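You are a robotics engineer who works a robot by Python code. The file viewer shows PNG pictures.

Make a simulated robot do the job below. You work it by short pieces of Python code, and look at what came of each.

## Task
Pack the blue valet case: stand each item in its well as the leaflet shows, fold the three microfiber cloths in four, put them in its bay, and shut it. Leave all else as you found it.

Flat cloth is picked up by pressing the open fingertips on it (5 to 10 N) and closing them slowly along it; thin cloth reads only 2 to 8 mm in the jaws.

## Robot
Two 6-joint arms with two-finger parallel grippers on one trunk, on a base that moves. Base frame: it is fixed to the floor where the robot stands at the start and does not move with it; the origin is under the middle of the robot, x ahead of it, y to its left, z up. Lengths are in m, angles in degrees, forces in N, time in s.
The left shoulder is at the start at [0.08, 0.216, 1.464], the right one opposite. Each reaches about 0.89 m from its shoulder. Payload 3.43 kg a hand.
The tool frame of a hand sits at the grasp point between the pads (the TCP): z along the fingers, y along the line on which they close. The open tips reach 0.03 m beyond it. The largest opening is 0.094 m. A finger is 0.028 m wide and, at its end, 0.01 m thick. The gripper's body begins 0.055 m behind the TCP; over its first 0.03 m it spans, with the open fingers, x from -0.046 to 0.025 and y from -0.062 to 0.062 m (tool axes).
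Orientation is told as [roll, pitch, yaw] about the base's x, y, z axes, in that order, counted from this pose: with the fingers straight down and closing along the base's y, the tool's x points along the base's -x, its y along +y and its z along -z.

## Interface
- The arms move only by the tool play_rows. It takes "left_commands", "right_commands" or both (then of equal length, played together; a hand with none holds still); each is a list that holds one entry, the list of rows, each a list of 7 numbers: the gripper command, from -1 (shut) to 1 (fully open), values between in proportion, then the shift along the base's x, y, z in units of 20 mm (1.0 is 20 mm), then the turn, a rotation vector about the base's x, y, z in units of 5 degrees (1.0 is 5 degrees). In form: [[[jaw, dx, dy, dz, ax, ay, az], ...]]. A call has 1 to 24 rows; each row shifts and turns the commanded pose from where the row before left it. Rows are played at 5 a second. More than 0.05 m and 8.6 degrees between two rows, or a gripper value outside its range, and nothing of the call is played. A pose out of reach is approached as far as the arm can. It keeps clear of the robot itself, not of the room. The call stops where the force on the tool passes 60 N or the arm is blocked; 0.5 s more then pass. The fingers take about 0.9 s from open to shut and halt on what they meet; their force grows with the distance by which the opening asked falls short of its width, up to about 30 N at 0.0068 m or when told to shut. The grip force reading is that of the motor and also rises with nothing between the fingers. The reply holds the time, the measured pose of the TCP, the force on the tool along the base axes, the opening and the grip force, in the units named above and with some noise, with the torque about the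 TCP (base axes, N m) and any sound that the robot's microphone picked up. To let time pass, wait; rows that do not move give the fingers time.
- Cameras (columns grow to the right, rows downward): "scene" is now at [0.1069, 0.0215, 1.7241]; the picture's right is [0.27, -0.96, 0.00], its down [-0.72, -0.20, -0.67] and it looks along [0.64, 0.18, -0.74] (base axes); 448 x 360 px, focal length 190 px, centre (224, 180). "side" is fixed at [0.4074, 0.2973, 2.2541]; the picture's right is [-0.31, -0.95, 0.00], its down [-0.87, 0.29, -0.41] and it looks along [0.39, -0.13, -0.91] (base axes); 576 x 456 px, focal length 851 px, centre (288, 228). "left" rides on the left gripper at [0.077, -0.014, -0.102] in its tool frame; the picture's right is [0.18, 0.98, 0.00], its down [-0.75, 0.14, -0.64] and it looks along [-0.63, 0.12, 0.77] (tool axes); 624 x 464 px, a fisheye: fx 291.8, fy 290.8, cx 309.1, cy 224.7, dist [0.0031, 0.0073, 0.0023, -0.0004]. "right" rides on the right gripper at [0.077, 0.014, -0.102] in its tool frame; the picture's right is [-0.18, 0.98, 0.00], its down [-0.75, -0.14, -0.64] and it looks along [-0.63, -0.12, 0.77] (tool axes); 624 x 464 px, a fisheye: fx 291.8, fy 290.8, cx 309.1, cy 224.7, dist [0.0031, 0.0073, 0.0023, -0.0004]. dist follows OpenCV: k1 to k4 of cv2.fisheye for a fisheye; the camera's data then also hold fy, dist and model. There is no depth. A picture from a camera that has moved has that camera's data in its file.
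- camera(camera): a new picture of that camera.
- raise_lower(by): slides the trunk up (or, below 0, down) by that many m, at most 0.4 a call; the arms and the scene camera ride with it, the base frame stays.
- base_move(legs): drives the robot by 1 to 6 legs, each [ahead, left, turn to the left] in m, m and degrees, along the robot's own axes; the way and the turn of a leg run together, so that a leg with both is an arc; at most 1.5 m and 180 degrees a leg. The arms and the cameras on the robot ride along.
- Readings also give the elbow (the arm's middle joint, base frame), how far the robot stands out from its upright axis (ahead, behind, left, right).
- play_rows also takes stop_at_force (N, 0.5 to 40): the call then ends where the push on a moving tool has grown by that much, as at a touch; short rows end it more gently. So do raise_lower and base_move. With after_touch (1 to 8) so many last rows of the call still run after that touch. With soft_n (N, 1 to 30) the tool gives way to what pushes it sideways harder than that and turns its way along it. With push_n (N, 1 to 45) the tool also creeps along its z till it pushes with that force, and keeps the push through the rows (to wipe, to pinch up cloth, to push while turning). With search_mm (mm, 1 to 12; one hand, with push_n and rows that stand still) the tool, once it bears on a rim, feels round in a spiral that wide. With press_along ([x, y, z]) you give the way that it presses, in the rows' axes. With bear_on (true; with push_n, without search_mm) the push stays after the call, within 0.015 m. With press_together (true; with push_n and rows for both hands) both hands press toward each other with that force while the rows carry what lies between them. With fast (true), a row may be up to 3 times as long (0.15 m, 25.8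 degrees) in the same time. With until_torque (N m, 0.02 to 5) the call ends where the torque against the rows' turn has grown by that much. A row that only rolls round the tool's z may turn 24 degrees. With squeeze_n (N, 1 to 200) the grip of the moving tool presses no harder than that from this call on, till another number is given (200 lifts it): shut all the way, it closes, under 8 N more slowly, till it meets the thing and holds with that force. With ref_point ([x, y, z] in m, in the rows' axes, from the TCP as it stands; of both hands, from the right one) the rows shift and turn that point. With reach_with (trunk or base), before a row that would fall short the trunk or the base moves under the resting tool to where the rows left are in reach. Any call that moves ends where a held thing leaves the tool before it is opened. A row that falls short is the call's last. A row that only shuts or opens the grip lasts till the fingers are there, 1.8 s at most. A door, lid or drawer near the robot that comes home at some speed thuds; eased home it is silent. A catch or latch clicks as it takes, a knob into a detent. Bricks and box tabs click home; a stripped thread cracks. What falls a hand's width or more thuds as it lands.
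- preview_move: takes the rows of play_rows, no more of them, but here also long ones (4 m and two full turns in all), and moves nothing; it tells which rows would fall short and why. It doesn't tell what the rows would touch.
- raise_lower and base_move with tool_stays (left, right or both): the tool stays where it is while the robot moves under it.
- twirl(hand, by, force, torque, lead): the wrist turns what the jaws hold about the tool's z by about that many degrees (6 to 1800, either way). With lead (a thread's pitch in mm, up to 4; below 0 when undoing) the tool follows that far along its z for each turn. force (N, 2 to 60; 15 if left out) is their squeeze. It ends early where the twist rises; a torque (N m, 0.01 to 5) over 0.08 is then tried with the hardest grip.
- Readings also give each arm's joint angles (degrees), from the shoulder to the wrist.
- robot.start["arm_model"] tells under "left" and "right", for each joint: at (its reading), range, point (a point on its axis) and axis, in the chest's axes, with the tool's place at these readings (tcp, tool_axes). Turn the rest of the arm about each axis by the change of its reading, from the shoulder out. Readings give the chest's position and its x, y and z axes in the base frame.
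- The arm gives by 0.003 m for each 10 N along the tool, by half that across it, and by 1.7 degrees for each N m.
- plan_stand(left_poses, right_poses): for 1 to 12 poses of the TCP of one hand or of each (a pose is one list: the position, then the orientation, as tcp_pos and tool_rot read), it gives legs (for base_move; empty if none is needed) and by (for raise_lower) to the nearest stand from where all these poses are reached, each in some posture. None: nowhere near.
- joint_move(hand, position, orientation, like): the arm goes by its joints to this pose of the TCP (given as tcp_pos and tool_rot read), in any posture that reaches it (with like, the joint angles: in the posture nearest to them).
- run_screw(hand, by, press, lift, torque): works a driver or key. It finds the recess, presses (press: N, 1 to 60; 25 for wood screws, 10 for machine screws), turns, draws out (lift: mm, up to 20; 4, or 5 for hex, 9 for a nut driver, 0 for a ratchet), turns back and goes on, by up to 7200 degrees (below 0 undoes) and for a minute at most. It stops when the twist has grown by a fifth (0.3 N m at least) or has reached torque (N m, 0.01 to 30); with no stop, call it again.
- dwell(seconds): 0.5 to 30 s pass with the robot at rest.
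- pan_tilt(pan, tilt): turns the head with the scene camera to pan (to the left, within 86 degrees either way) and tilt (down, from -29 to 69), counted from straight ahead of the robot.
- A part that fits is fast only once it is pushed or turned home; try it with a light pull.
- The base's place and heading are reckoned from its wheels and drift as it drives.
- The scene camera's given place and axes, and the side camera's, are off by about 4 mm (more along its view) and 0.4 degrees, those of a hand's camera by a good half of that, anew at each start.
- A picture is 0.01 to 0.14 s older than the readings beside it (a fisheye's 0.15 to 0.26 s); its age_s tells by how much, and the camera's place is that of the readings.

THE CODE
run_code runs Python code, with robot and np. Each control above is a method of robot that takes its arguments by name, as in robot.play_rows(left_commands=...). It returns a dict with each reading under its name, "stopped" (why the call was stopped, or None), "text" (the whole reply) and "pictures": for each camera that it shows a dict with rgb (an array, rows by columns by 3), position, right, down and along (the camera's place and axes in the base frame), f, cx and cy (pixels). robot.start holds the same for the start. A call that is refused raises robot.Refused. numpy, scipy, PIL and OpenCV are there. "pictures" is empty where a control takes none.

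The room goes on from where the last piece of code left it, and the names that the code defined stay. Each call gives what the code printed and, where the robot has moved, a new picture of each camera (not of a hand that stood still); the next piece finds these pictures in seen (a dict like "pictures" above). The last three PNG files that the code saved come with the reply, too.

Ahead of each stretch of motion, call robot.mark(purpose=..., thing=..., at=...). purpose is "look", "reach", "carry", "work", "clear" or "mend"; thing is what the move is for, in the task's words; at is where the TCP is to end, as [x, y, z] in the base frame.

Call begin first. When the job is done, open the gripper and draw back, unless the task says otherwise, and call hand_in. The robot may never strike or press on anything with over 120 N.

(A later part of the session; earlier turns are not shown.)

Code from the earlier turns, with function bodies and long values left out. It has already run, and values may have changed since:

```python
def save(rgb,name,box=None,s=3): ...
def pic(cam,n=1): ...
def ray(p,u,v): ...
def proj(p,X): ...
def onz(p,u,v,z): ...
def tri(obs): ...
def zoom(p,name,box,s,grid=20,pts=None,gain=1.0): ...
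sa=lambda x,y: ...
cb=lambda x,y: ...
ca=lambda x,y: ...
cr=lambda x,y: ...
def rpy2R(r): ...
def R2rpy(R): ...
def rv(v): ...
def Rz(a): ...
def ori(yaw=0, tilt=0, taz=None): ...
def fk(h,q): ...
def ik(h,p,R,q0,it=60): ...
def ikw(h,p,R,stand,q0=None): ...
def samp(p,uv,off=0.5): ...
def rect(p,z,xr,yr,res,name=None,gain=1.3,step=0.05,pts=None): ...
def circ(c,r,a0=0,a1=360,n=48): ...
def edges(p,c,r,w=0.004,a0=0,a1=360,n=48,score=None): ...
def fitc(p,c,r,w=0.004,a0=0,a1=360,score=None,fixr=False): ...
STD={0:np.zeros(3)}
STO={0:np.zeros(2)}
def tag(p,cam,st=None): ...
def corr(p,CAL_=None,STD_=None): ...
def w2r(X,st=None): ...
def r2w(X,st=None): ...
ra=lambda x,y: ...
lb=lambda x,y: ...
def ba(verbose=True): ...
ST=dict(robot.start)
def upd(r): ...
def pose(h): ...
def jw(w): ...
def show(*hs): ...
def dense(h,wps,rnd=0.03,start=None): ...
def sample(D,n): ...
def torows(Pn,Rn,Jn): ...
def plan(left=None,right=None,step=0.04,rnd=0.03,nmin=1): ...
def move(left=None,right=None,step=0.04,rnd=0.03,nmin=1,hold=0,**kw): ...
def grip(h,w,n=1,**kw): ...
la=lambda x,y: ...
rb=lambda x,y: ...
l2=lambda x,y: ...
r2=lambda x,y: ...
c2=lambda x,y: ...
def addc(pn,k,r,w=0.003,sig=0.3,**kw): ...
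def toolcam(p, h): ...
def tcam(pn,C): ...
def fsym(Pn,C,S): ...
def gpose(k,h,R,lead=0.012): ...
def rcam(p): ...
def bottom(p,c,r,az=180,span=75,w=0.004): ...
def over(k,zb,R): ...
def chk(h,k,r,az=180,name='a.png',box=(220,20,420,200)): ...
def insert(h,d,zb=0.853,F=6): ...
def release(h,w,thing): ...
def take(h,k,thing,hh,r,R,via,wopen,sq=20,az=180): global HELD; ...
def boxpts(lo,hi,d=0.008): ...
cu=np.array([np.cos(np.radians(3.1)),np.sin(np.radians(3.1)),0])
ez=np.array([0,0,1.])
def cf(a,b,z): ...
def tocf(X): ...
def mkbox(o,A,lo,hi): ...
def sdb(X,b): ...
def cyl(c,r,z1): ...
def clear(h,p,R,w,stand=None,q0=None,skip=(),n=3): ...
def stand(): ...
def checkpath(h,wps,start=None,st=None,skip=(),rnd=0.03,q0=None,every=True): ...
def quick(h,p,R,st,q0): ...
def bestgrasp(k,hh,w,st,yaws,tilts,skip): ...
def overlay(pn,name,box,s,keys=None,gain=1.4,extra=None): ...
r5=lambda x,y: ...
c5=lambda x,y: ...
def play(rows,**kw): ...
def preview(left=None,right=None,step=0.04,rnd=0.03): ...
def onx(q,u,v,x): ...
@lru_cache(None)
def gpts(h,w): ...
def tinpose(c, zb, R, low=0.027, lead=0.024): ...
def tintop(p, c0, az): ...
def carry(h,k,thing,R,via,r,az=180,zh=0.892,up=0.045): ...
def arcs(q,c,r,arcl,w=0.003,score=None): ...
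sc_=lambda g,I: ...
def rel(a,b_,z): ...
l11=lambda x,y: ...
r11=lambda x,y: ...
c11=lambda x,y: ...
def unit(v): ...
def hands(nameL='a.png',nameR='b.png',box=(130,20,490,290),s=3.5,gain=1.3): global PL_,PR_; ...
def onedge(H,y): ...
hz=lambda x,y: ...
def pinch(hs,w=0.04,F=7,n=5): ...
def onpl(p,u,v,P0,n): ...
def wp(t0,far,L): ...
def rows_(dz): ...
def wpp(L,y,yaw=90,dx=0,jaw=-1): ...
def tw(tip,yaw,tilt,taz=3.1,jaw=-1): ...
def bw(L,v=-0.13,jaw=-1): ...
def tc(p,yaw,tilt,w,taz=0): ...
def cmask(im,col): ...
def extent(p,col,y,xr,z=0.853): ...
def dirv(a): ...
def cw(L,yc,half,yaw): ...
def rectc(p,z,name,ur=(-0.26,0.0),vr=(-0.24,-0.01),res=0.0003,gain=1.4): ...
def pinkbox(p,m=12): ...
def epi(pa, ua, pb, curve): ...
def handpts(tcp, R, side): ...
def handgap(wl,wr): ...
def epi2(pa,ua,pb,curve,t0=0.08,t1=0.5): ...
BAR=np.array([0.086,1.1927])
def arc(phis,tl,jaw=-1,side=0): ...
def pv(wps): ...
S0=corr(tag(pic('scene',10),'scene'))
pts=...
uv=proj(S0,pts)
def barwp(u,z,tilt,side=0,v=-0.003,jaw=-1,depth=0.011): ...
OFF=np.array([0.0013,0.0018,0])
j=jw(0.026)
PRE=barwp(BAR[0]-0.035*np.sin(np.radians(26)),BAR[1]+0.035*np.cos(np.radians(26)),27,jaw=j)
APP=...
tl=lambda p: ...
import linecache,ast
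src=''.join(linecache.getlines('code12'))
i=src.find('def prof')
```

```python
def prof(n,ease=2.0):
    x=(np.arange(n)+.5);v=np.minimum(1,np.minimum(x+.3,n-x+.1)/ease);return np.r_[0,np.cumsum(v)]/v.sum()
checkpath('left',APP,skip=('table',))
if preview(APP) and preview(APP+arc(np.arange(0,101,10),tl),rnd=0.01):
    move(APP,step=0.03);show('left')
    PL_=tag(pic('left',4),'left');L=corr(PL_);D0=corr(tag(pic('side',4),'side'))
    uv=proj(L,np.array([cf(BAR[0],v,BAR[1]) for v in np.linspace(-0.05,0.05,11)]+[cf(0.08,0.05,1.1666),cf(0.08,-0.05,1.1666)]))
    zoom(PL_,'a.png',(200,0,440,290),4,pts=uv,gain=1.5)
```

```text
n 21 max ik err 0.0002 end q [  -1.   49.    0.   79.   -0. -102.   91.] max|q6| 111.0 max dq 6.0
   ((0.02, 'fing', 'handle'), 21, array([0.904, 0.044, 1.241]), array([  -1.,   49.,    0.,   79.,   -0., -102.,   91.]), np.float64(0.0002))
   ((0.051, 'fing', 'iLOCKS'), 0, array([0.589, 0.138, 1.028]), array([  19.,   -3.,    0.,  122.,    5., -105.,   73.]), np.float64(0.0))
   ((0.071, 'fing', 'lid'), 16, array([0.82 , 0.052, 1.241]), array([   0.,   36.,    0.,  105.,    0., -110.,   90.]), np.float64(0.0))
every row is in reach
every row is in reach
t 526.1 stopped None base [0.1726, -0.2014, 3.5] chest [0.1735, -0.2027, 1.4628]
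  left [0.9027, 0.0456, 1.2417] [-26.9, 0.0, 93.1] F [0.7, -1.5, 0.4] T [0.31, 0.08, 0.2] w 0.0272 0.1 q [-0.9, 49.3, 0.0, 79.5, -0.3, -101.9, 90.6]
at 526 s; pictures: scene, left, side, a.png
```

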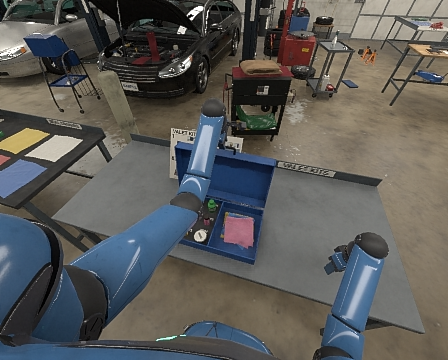

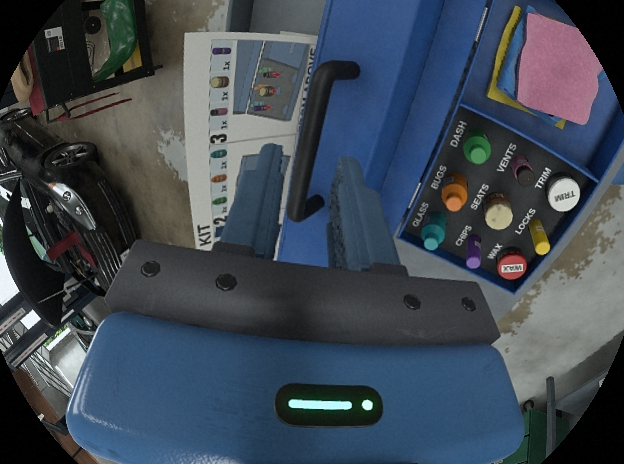

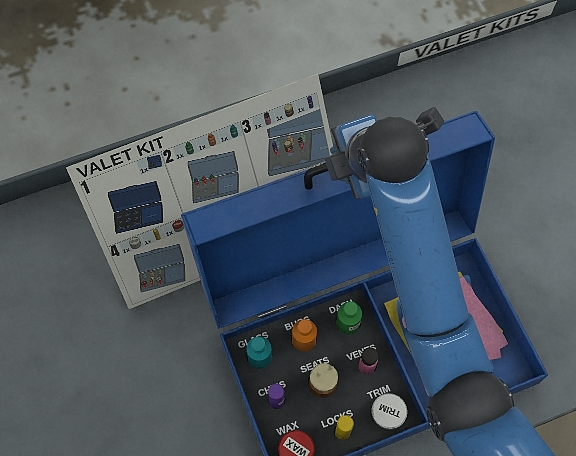

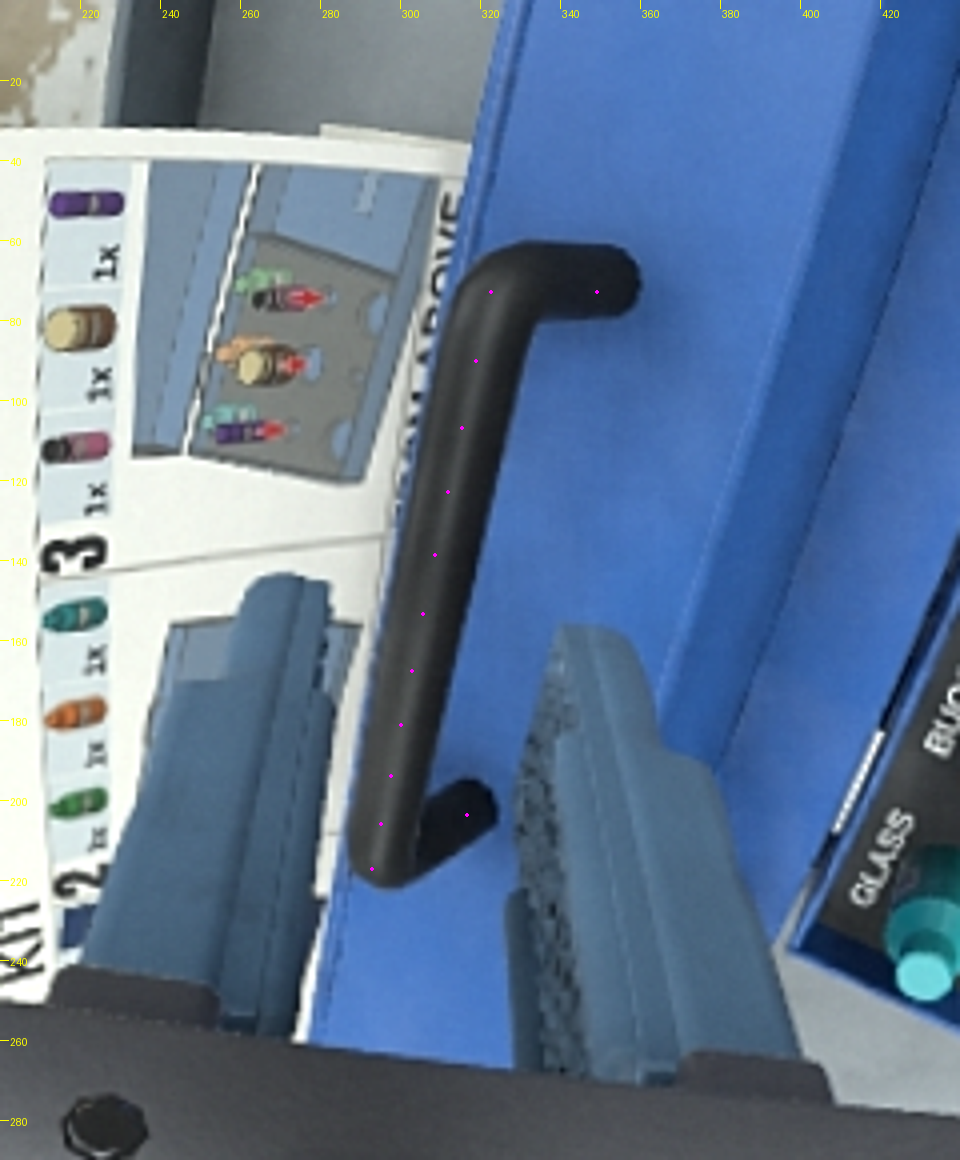

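```python
G=barwp(BAR[0],BAR[1]+0.0005,26,jaw=j)
move([G],step=0.015);show('left')
play({'left':[[-1,0,0,0,0,0,0]]*2},squeeze_n=20);show('left')
PL_=tag(pic('left',2),'left');zoom(PL_,'a.png',(200,0,440,290),3,gain=1.5)
w=ST['left_gripper_width']
if 0.006<w<0.016:
    robot.mark(purpose='work',thing='case lid',at=list(arc([100],tl)[0][0]))
    move(arc(np.arange(3,31,3),tl),step=0.018,rnd=0.004,hold=2);show('left')
    PL_=tag(pic('left',2),'left');zoom(PL_,'b.png',(200,0,440,290),3,gain=1.5)
```

```text
t 527.3 stopped None base [0.1726, -0.2014, 3.5] chest [0.1736, -0.2027, 1.4628]
  left [0.9202, 0.0457, 1.2098] [-26.2, 0.1, 93.1] F [3.4, -1.5, -1.8] T [0.29, 0.17, 0.19] w 0.0272 0.0 q [-1.0, 49.7, 0.0, 72.4, -0.2, -95.8, 90.7]
t 528.7 stopped None base [0.1725, -0.2014, 3.5] chest [0.1731, -0.2028, 1.4628]
  left [0.9187, 0.0453, 1.2092] [-26.2, 0.0, 92.4] F [0.1, -2.9, -0.7] T [0.34, 0.52, -0.25] w 0.0118 18.5 q [-0.9, 49.5, 0.0, 72.7, -0.1, -95.9, 90.0]
t 531.3 stopped None base [0.1726, -0.2014, 3.5] chest [0.1738, -0.2026, 1.4628]
  left [0.7661, 0.0371, 1.2118] [-37.2, -0.6, 93.7] F [2.5, 0.5, 1.5] T [0.63, 0.14, -0.27] w 0.012 18.2 q [-1.8, 23.6, 0.0, 118.9, -1.8, -105.4, 90.9]
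at 531 s; pictures: scene, left, side, a.png, b.png
```

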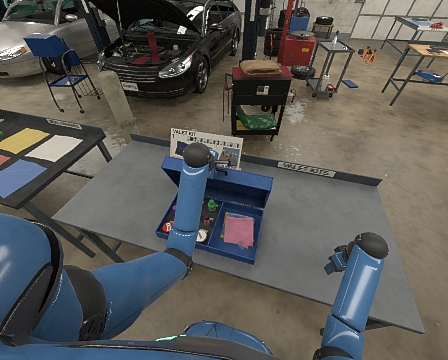

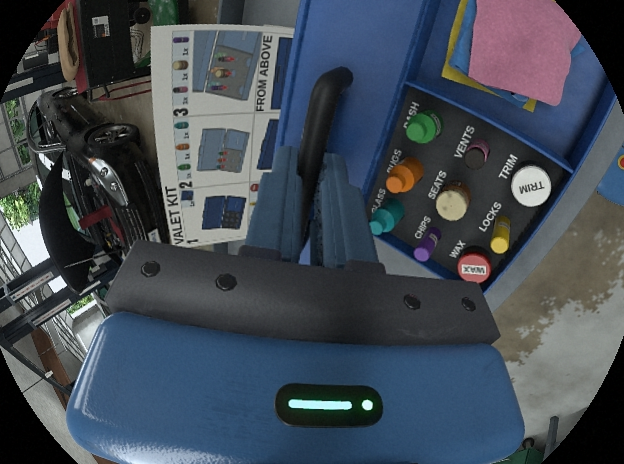

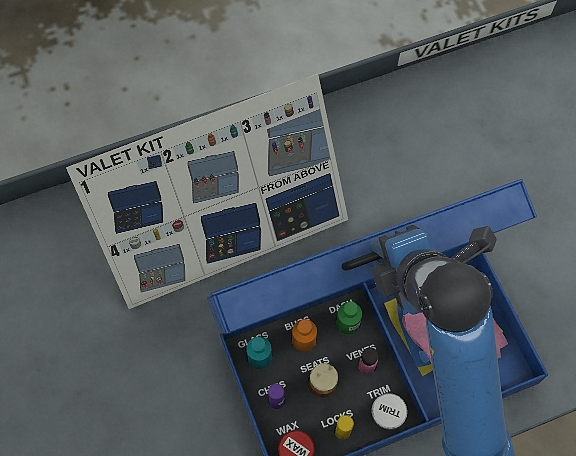

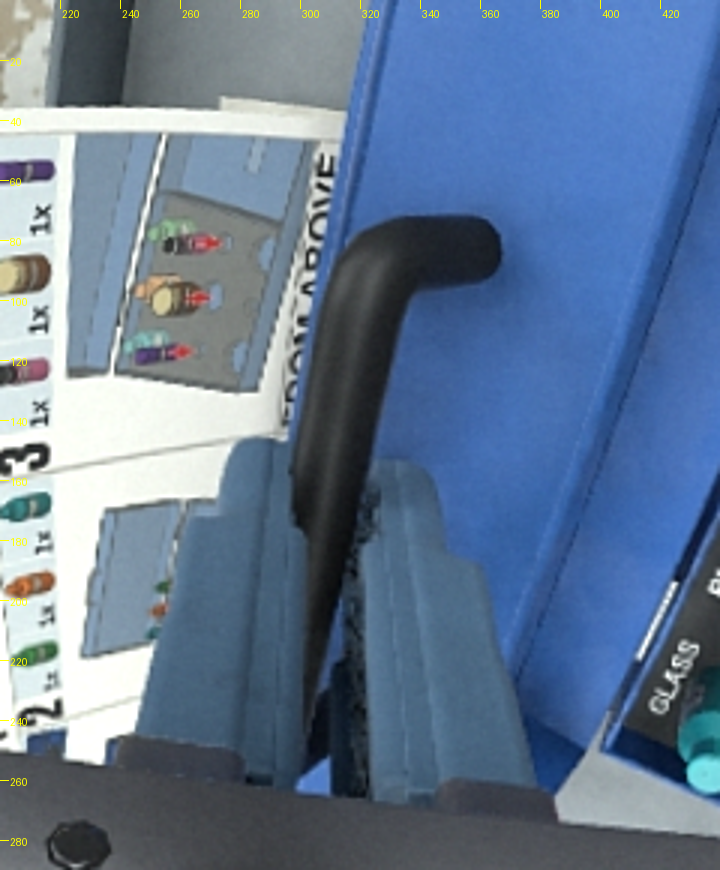

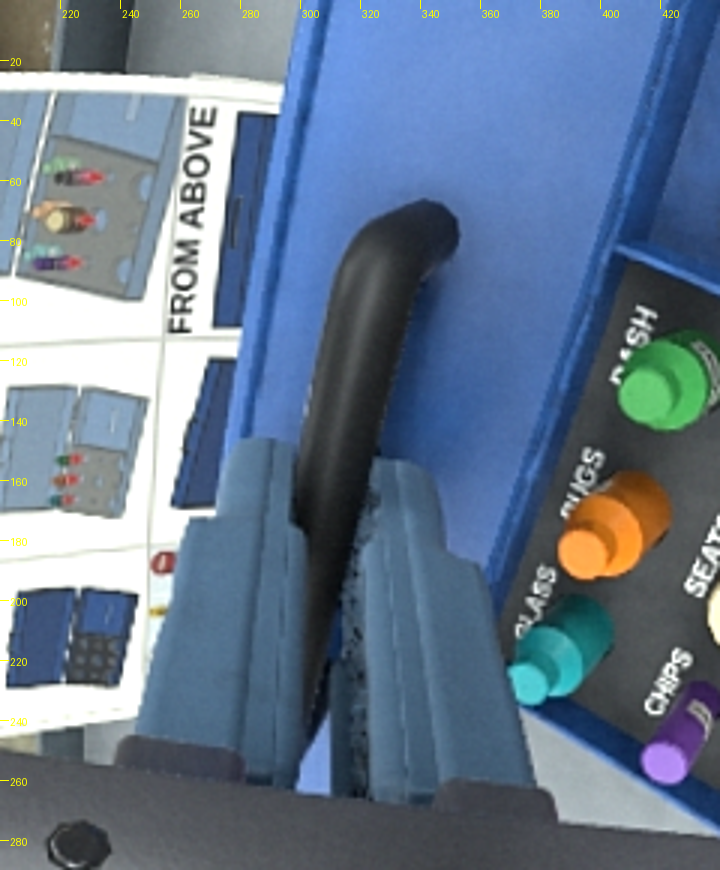

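```python
D0=corr(tag(pic('side',12),'side'));zoom(D0,'d.png',(190,160,355,280),7,gain=1.6)
PL_=tag(pic('left',4),'left');zoom(PL_,'b.png',(360,0,600,300),3.5,gain=1.5)
```

```text
at 531 s; pictures: d.png, b.png
```

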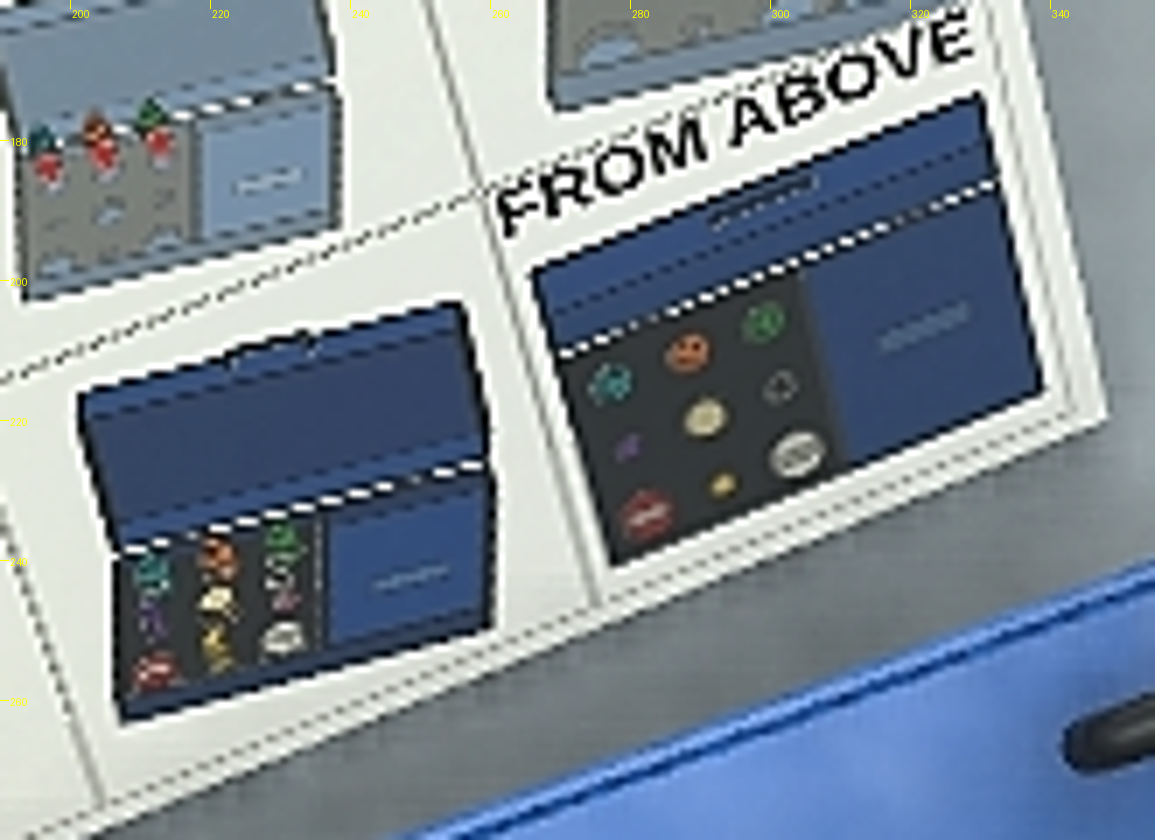

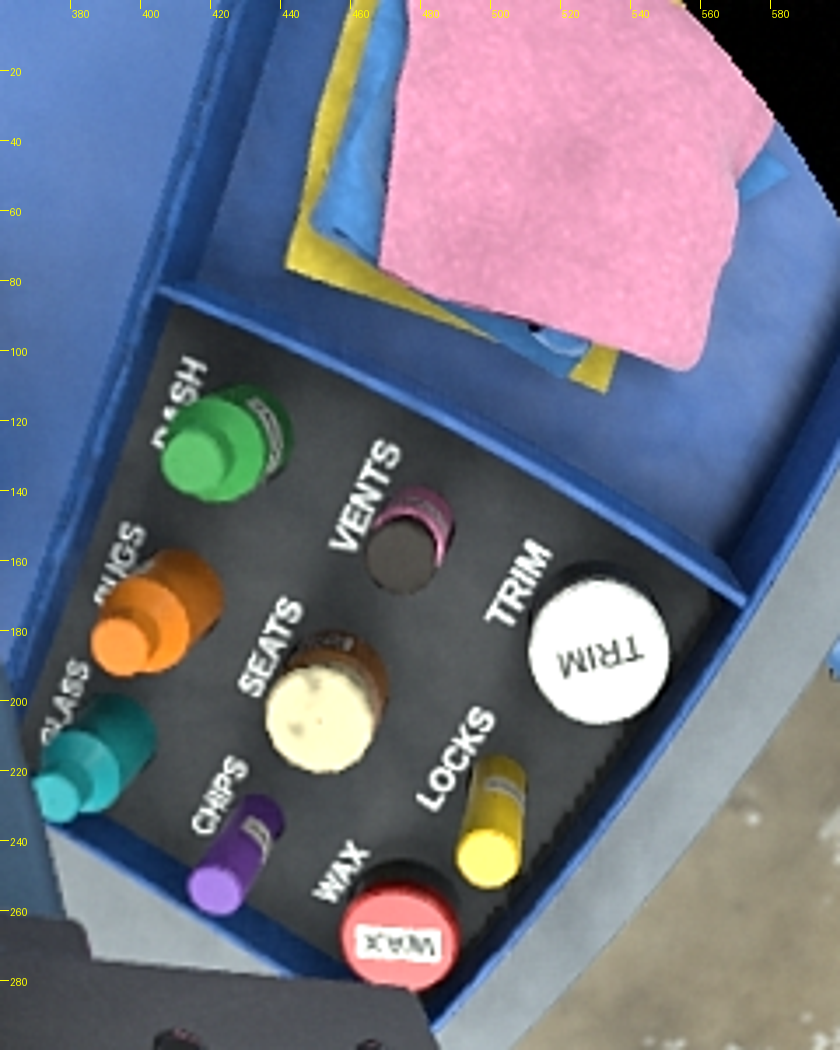

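```python
W=arc(np.arange(33,93.1,3),tl)
if preview(W,rnd=0.004):
    move(W,step=0.018,rnd=0.004,hold=2);show('left');print(ST.get('left_mean force'))
    PL_=tag(pic('left',2),'left');zoom(PL_,'b.png',(200,0,480,290),3,gain=1.5)
    S0=corr(tag(pic('scene',6),'scene'));zoom(S0,'s.png',(140,170,290,290),6.5,gain=1.25)
```

```text
every row is in reach
t 535.8 stopped None base [0.1726, -0.2014, 3.5] chest [0.1736, -0.2018, 1.4628]
  left [0.5499, 0.026, 0.9926] [-34.5, 1.3, 93.5] F [2.7, 1.7, -0.4] T [0.17, 0.32, 0.54] w 0.0118 18.6 q [-1.9, -25.7, 0.0, 129.9, -0.2, -69.6, 92.5]
[2.56, 1.91, -0.08]
at 536 s; pictures: scene, left, side, b.png, s.png
```

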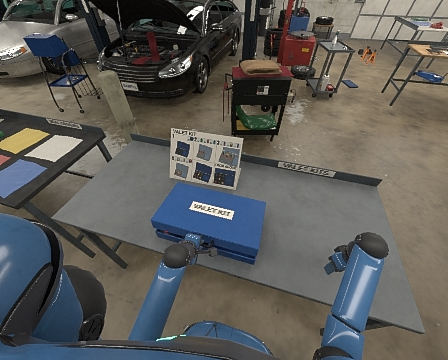

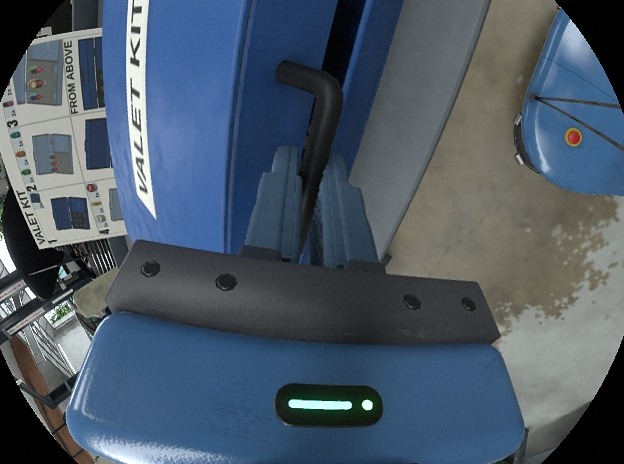

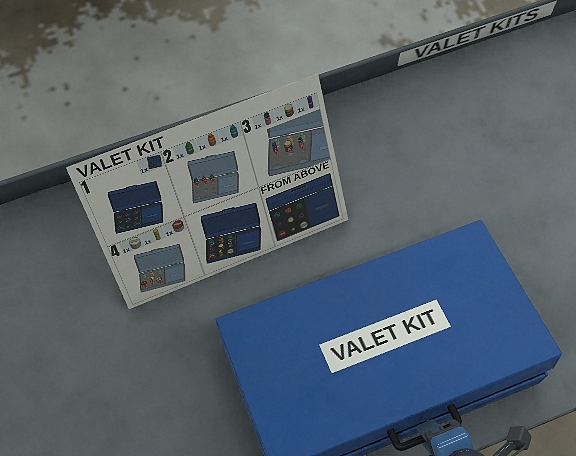

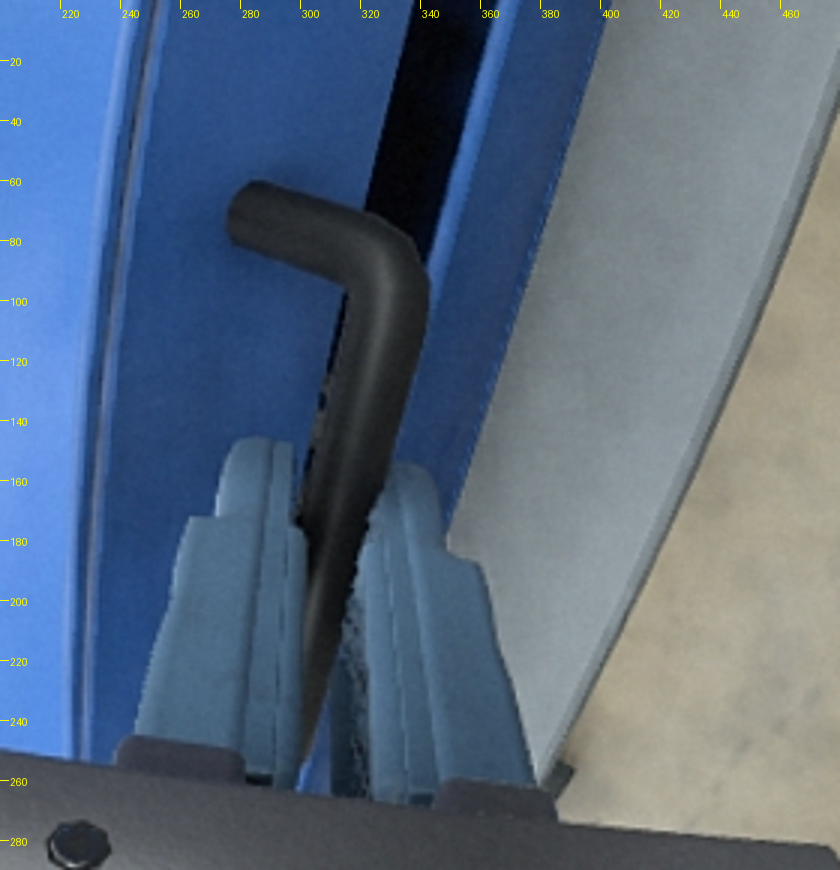

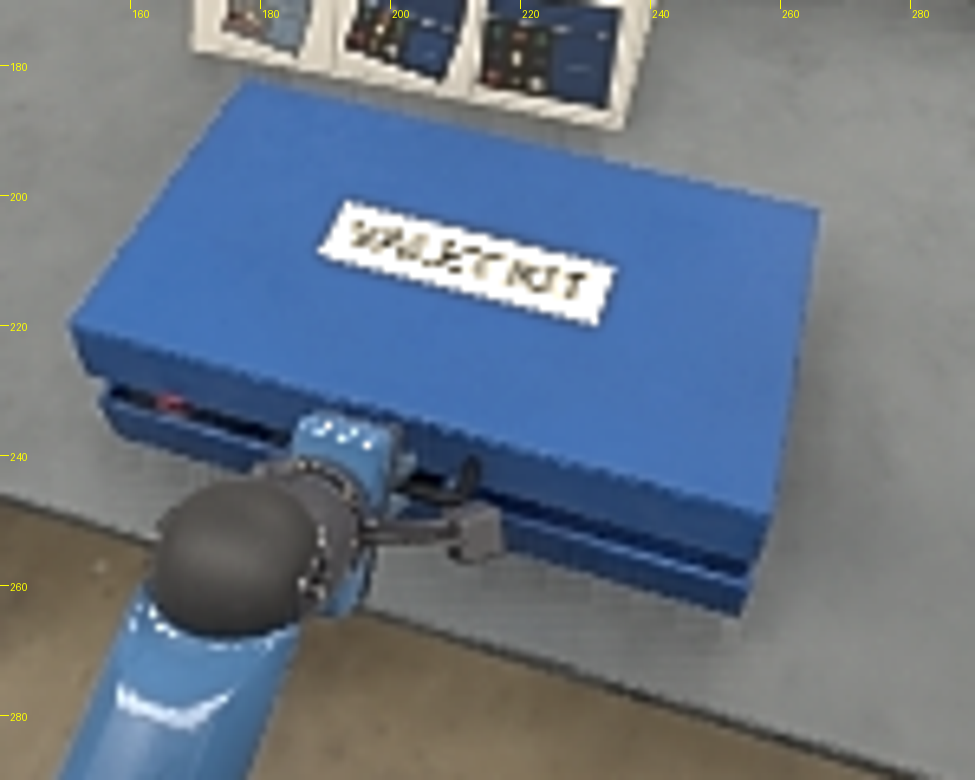

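```python
W=arc([95,97,99,101,102],tl)
r=move(W,step=0.004,rnd=0.002,stop_at_force=8);show('left');print(r['text'][:300])
P,Rr=pose('left');print('bar',tocf(P+Rr[:,2]*0.019-OFF).round(4))
PL_=tag(pic('left',2),'left');zoom(PL_,'b.png',(200,0,480,290),3,gain=1.5)
S0=corr(tag(pic('scene',6),'scene'));zoom(S0,'s.png',(140,170,290,290),6.5,gain=1.25)
```

```text
STOPPED stopped in row 12 (left hand): the force on the tool changed by as much as was asked; the commanded pose now lies on the row's line, as far along as the tool got
t 538.7 stopped stopped in row 12 (left hand): the force on the tool changed by as much as was asked; the commanded pose now lies on the row's line, as far along as the tool got base [0.1726, -0.2014, 3.5] chest [0.1733, -0.202, 1.4628]
  left [0.5444, 0.0253, 0.9568] [-32.9, 0.5, 94.0] F [1.4, 4.6, 2.6] T [-0.27, 0.11, 0.34] w 0.0118 18.1 q [-2.9, -26.3, 0.0, 124.3, -1.7, -65.1, 93.9]
time_s: 538.7
left_tcp_pos: [0.5444, 0.0253, 0.9568]
left_tool_rot: [-32.9, 0.5, 94.0]
left_ft_force: [1.4, 4.6, 2.6]
left_wrist_torque: [-0.27, 0.11, 0.34]
left_gripper_width: 0.0118
left_finger_force: 18.1
left_joint angles: [-2.9, -26.3, 0.0, 124.3, -1.7, -65.1, 93.9]
left_elbow: [0.113, 0.016, 1
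bar [-0.2876 -0.0026  0.9408]
at 539 s; pictures: scene, left, side, b.png, s.png
```

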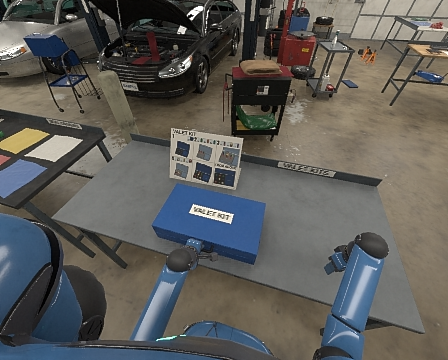

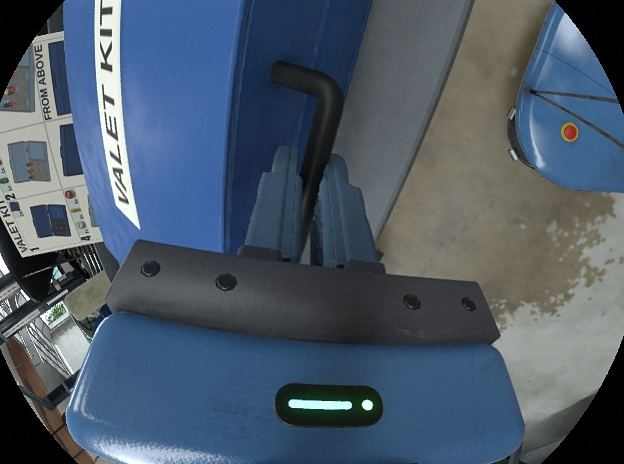

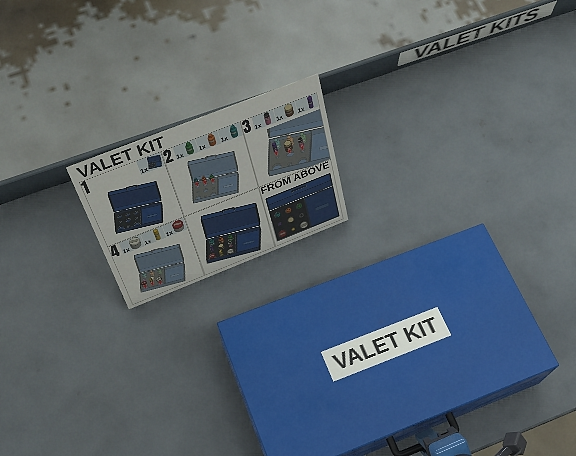

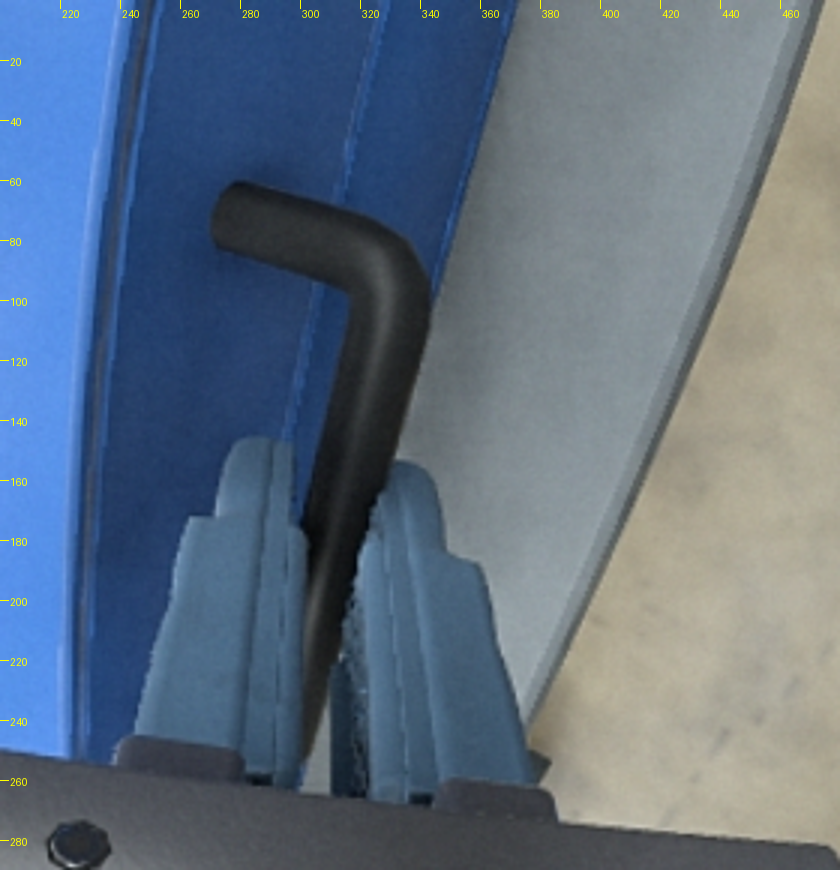

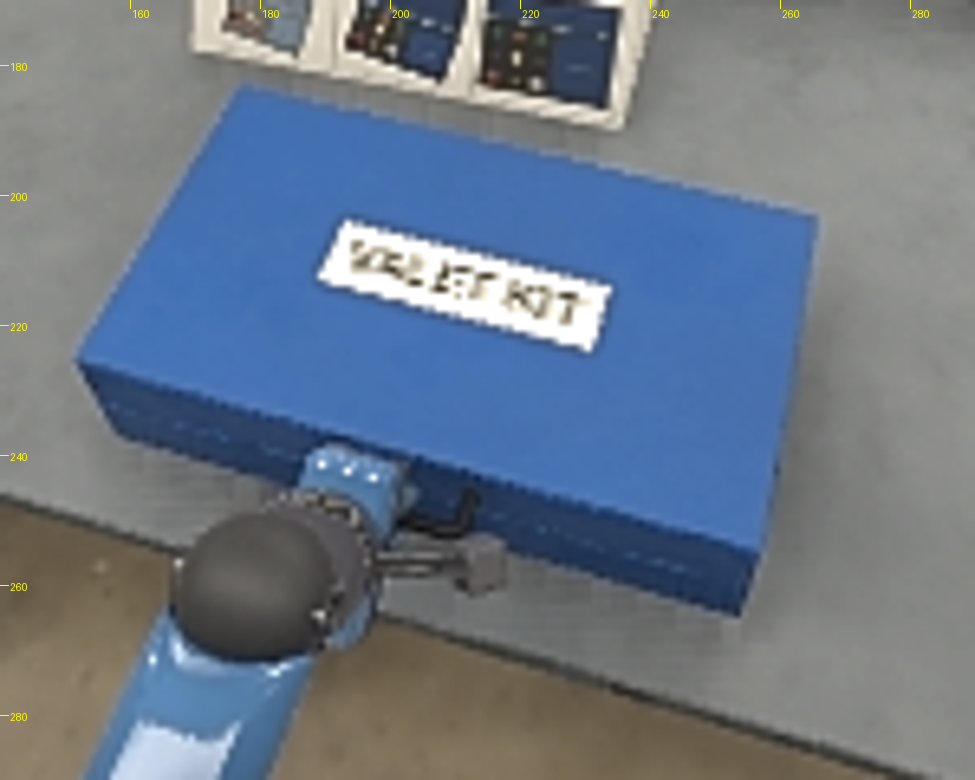

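```python
P,Rr=pose('left');j=jw(0.022)
W=[(P-Rr[:,2]*0.035,Rr,j),(P-Rr[:,2]*0.06+ez*0.02,ori(93.1,30,3.1),jw(0.05)),(P+np.array([-0.03,0.02,0.135]),ori(93.1,27,3.1),1.0)]
if preview(W,step=0.025,rnd=0.015):
    robot.mark(purpose='clear',thing='case lid',at=list(W[-1][0]))
    play({'left':[[j,0,0,0,0,0,0]]},squeeze_n=200)
    move(W,step=0.025,rnd=0.015,hold=2);show()
    PL_=tag(pic('left',3),'left');zoom(PL_,'b.png',(150,0,480,290),3,gain=1.6)
    PR_=tag(pic('right',3),'right');zoom(PR_,'a.png',(440,120,624,400),3.5,gain=1.5)
    S0=corr(tag(pic('scene',6),'scene'));zoom(S0,'s.png',(40,110,448,350),2.8,gain=1.25)
```

```text
left hand would fall short: row 8 (row 8: joint 3 at its end (1 is at the shoulder); short by 0.009 m and 0.0 degrees; no clear posture reaches the last pose from here; it does with the base 0.0 m ahead and 0.1 to the left; it does with the tool turned by [-13.0, 0.0, -7.0] degrees about the base axes; with reach_with the robot looks for a place from which the rows are in reach)
at 539 s; pictures: scene, side
```

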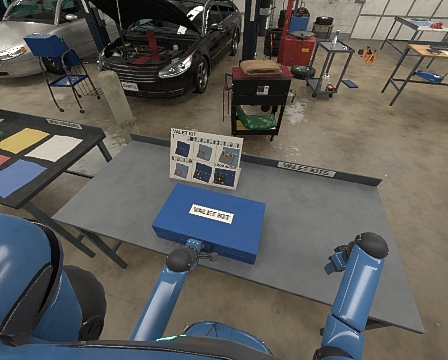

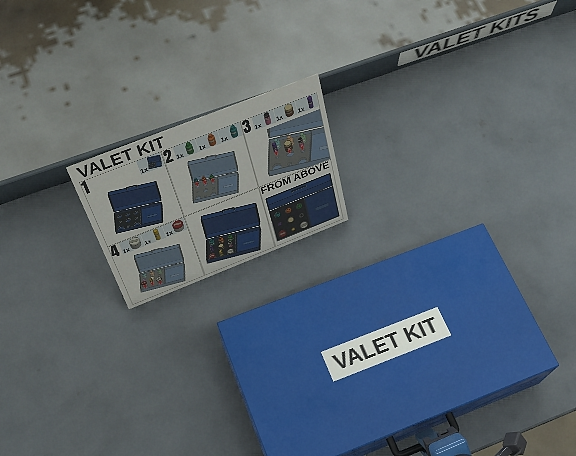

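```python
W=[(P-Rr[:,2]*0.035,Rr,j),(P-Rr[:,2]*0.055+ez*0.025,ori(93.1,29,3.1),jw(0.045)),(P+np.array([-0.02,0.08,0.135]),ori(93.1,22,10),1.0)]
if preview(W,step=0.025,rnd=0.015):
    robot.mark(purpose='clear',thing='case lid',at=list(W[-1][0]))
    play({'left':[[j,0,0,0,0,0,0]]},squeeze_n=200)
    move(W,step=0.025,rnd=0.015,hold=2);show()
    PL_=tag(pic('left',3),'left');zoom(PL_,'b.png',(150,0,480,290),3,gain=1.6)
    PR_=tag(pic('right',3),'right');zoom(PR_,'a.png',(440,120,624,400),3.5,gain=1.5)
    S0=corr(tag(pic('scene',6),'scene'));zoom(S0,'s.png',(40,110,448,350),2.8,gain=1.25)
```

```text
every row is in reach
t 541.8 stopped None base [0.1726, -0.2014, 3.5] chest [0.1733, -0.2027, 1.4628]
  left [0.5247, 0.1065, 1.0924] [-22.2, -2.6, 93.5] F [-0.3, -1.2, -0.2] T [0.11, -0.02, 0.43] w 0.094 0.0 q [16.8, -12.6, 0.0, 143.7, 4.1, -109.1, 74.9]
  right [0.6385, -0.4888, 0.99] [1.4, -2.5, 29.8] F [0.2, -0.1, -0.7] T [0.01, -0.07, 0.08] w 0.039 0.0 q [16.2, 5.3, 0.0, 107.6, 2.9, -112.0, -41.6]
at 542 s; pictures: scene, left, side, b.png, a.png, s.png
```

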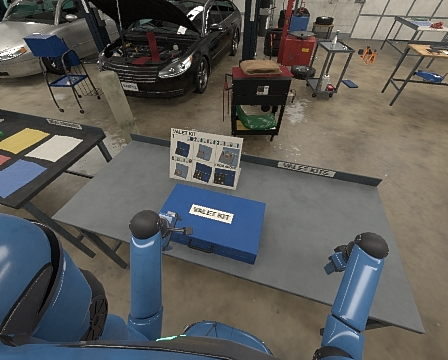

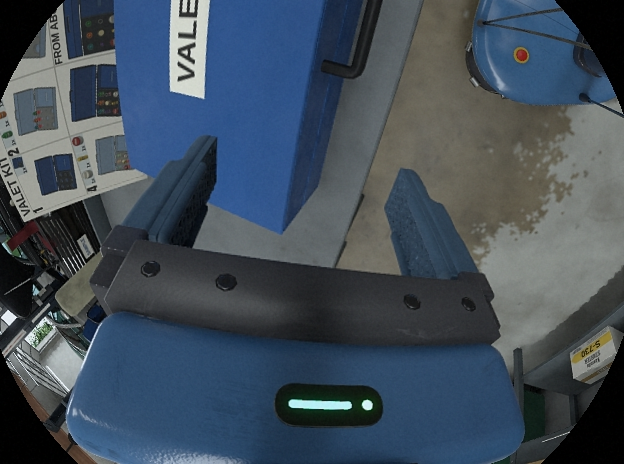

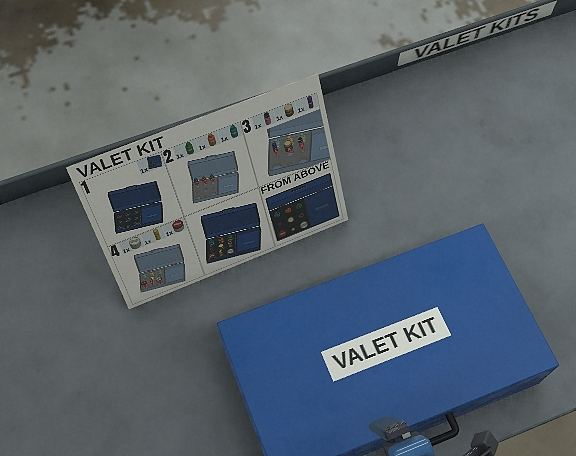

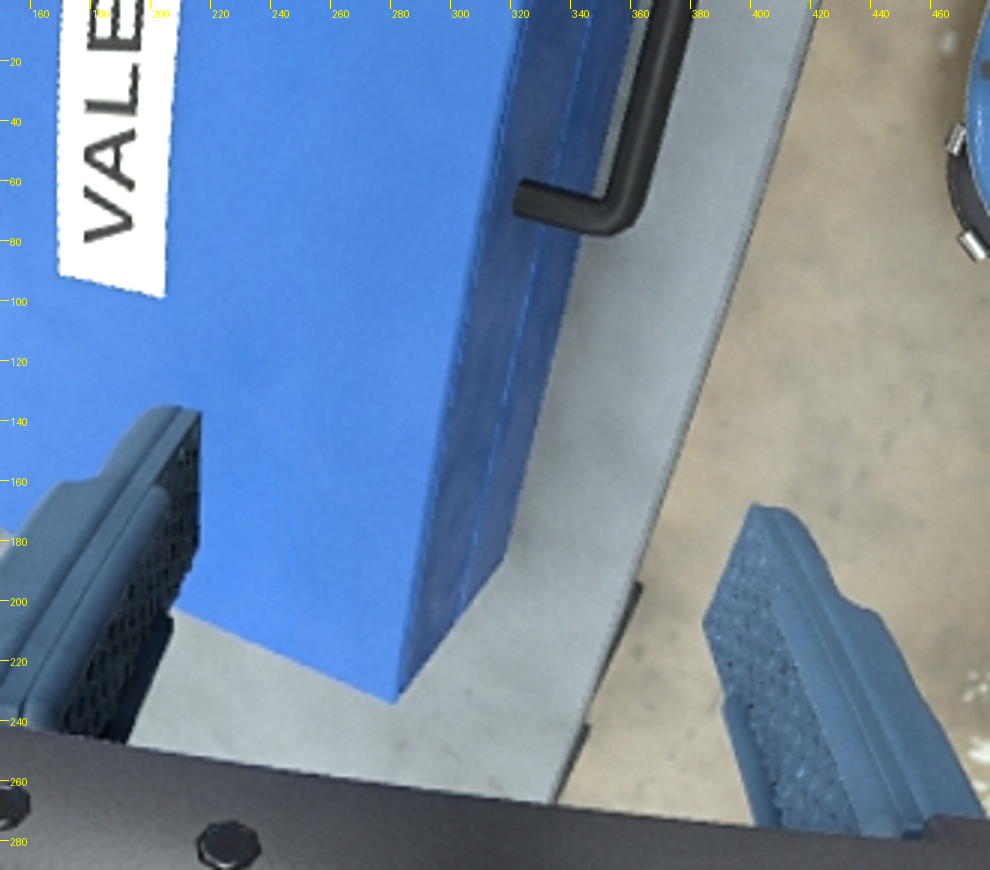

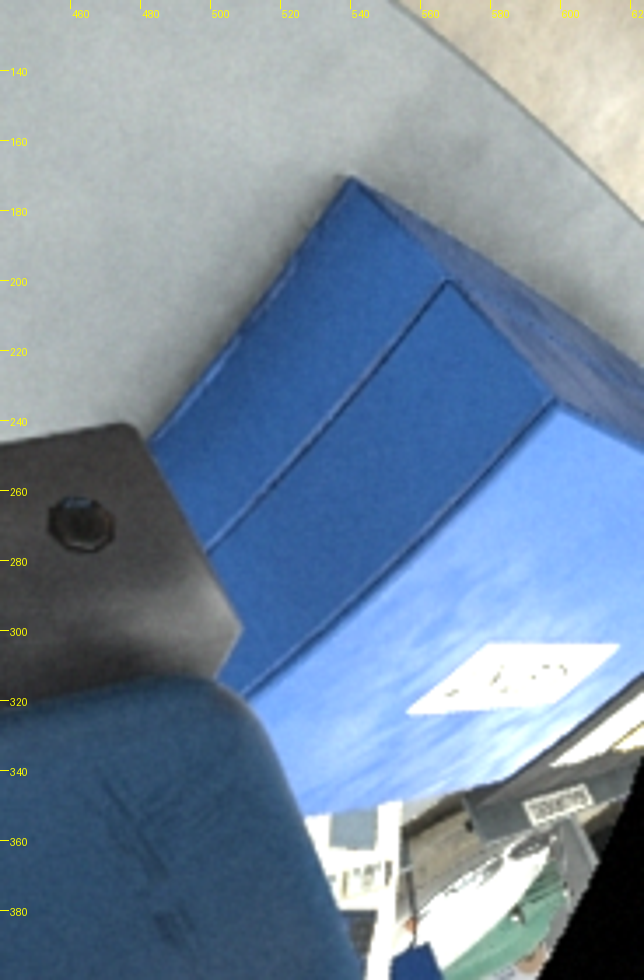

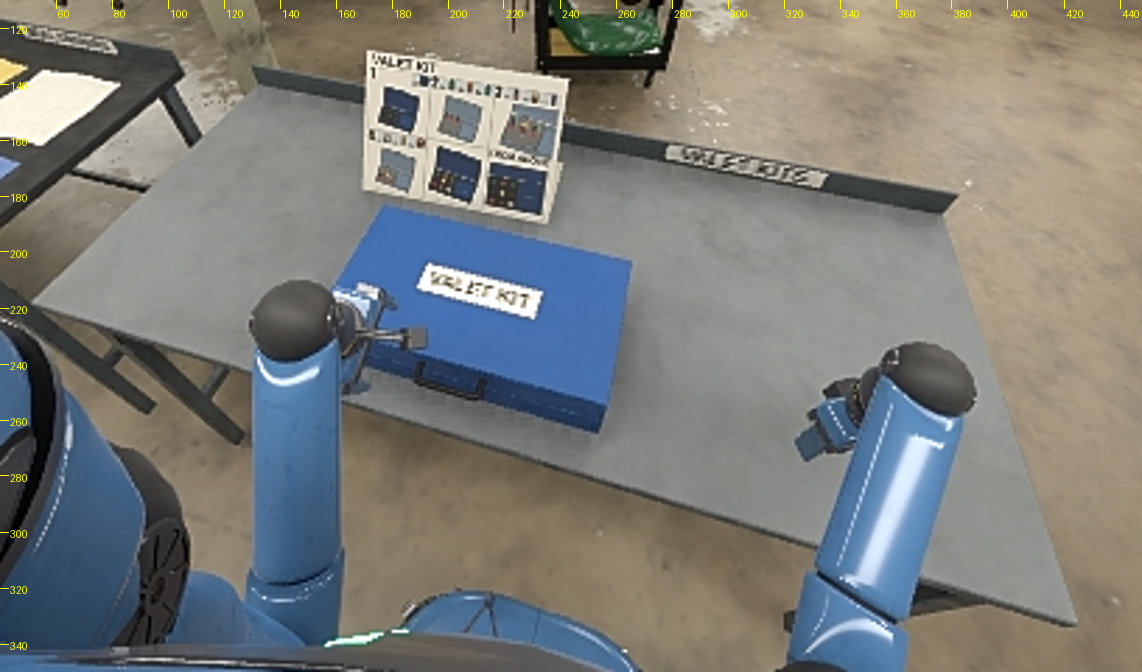

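Request:
hand_in()

```text
Handed in.
```

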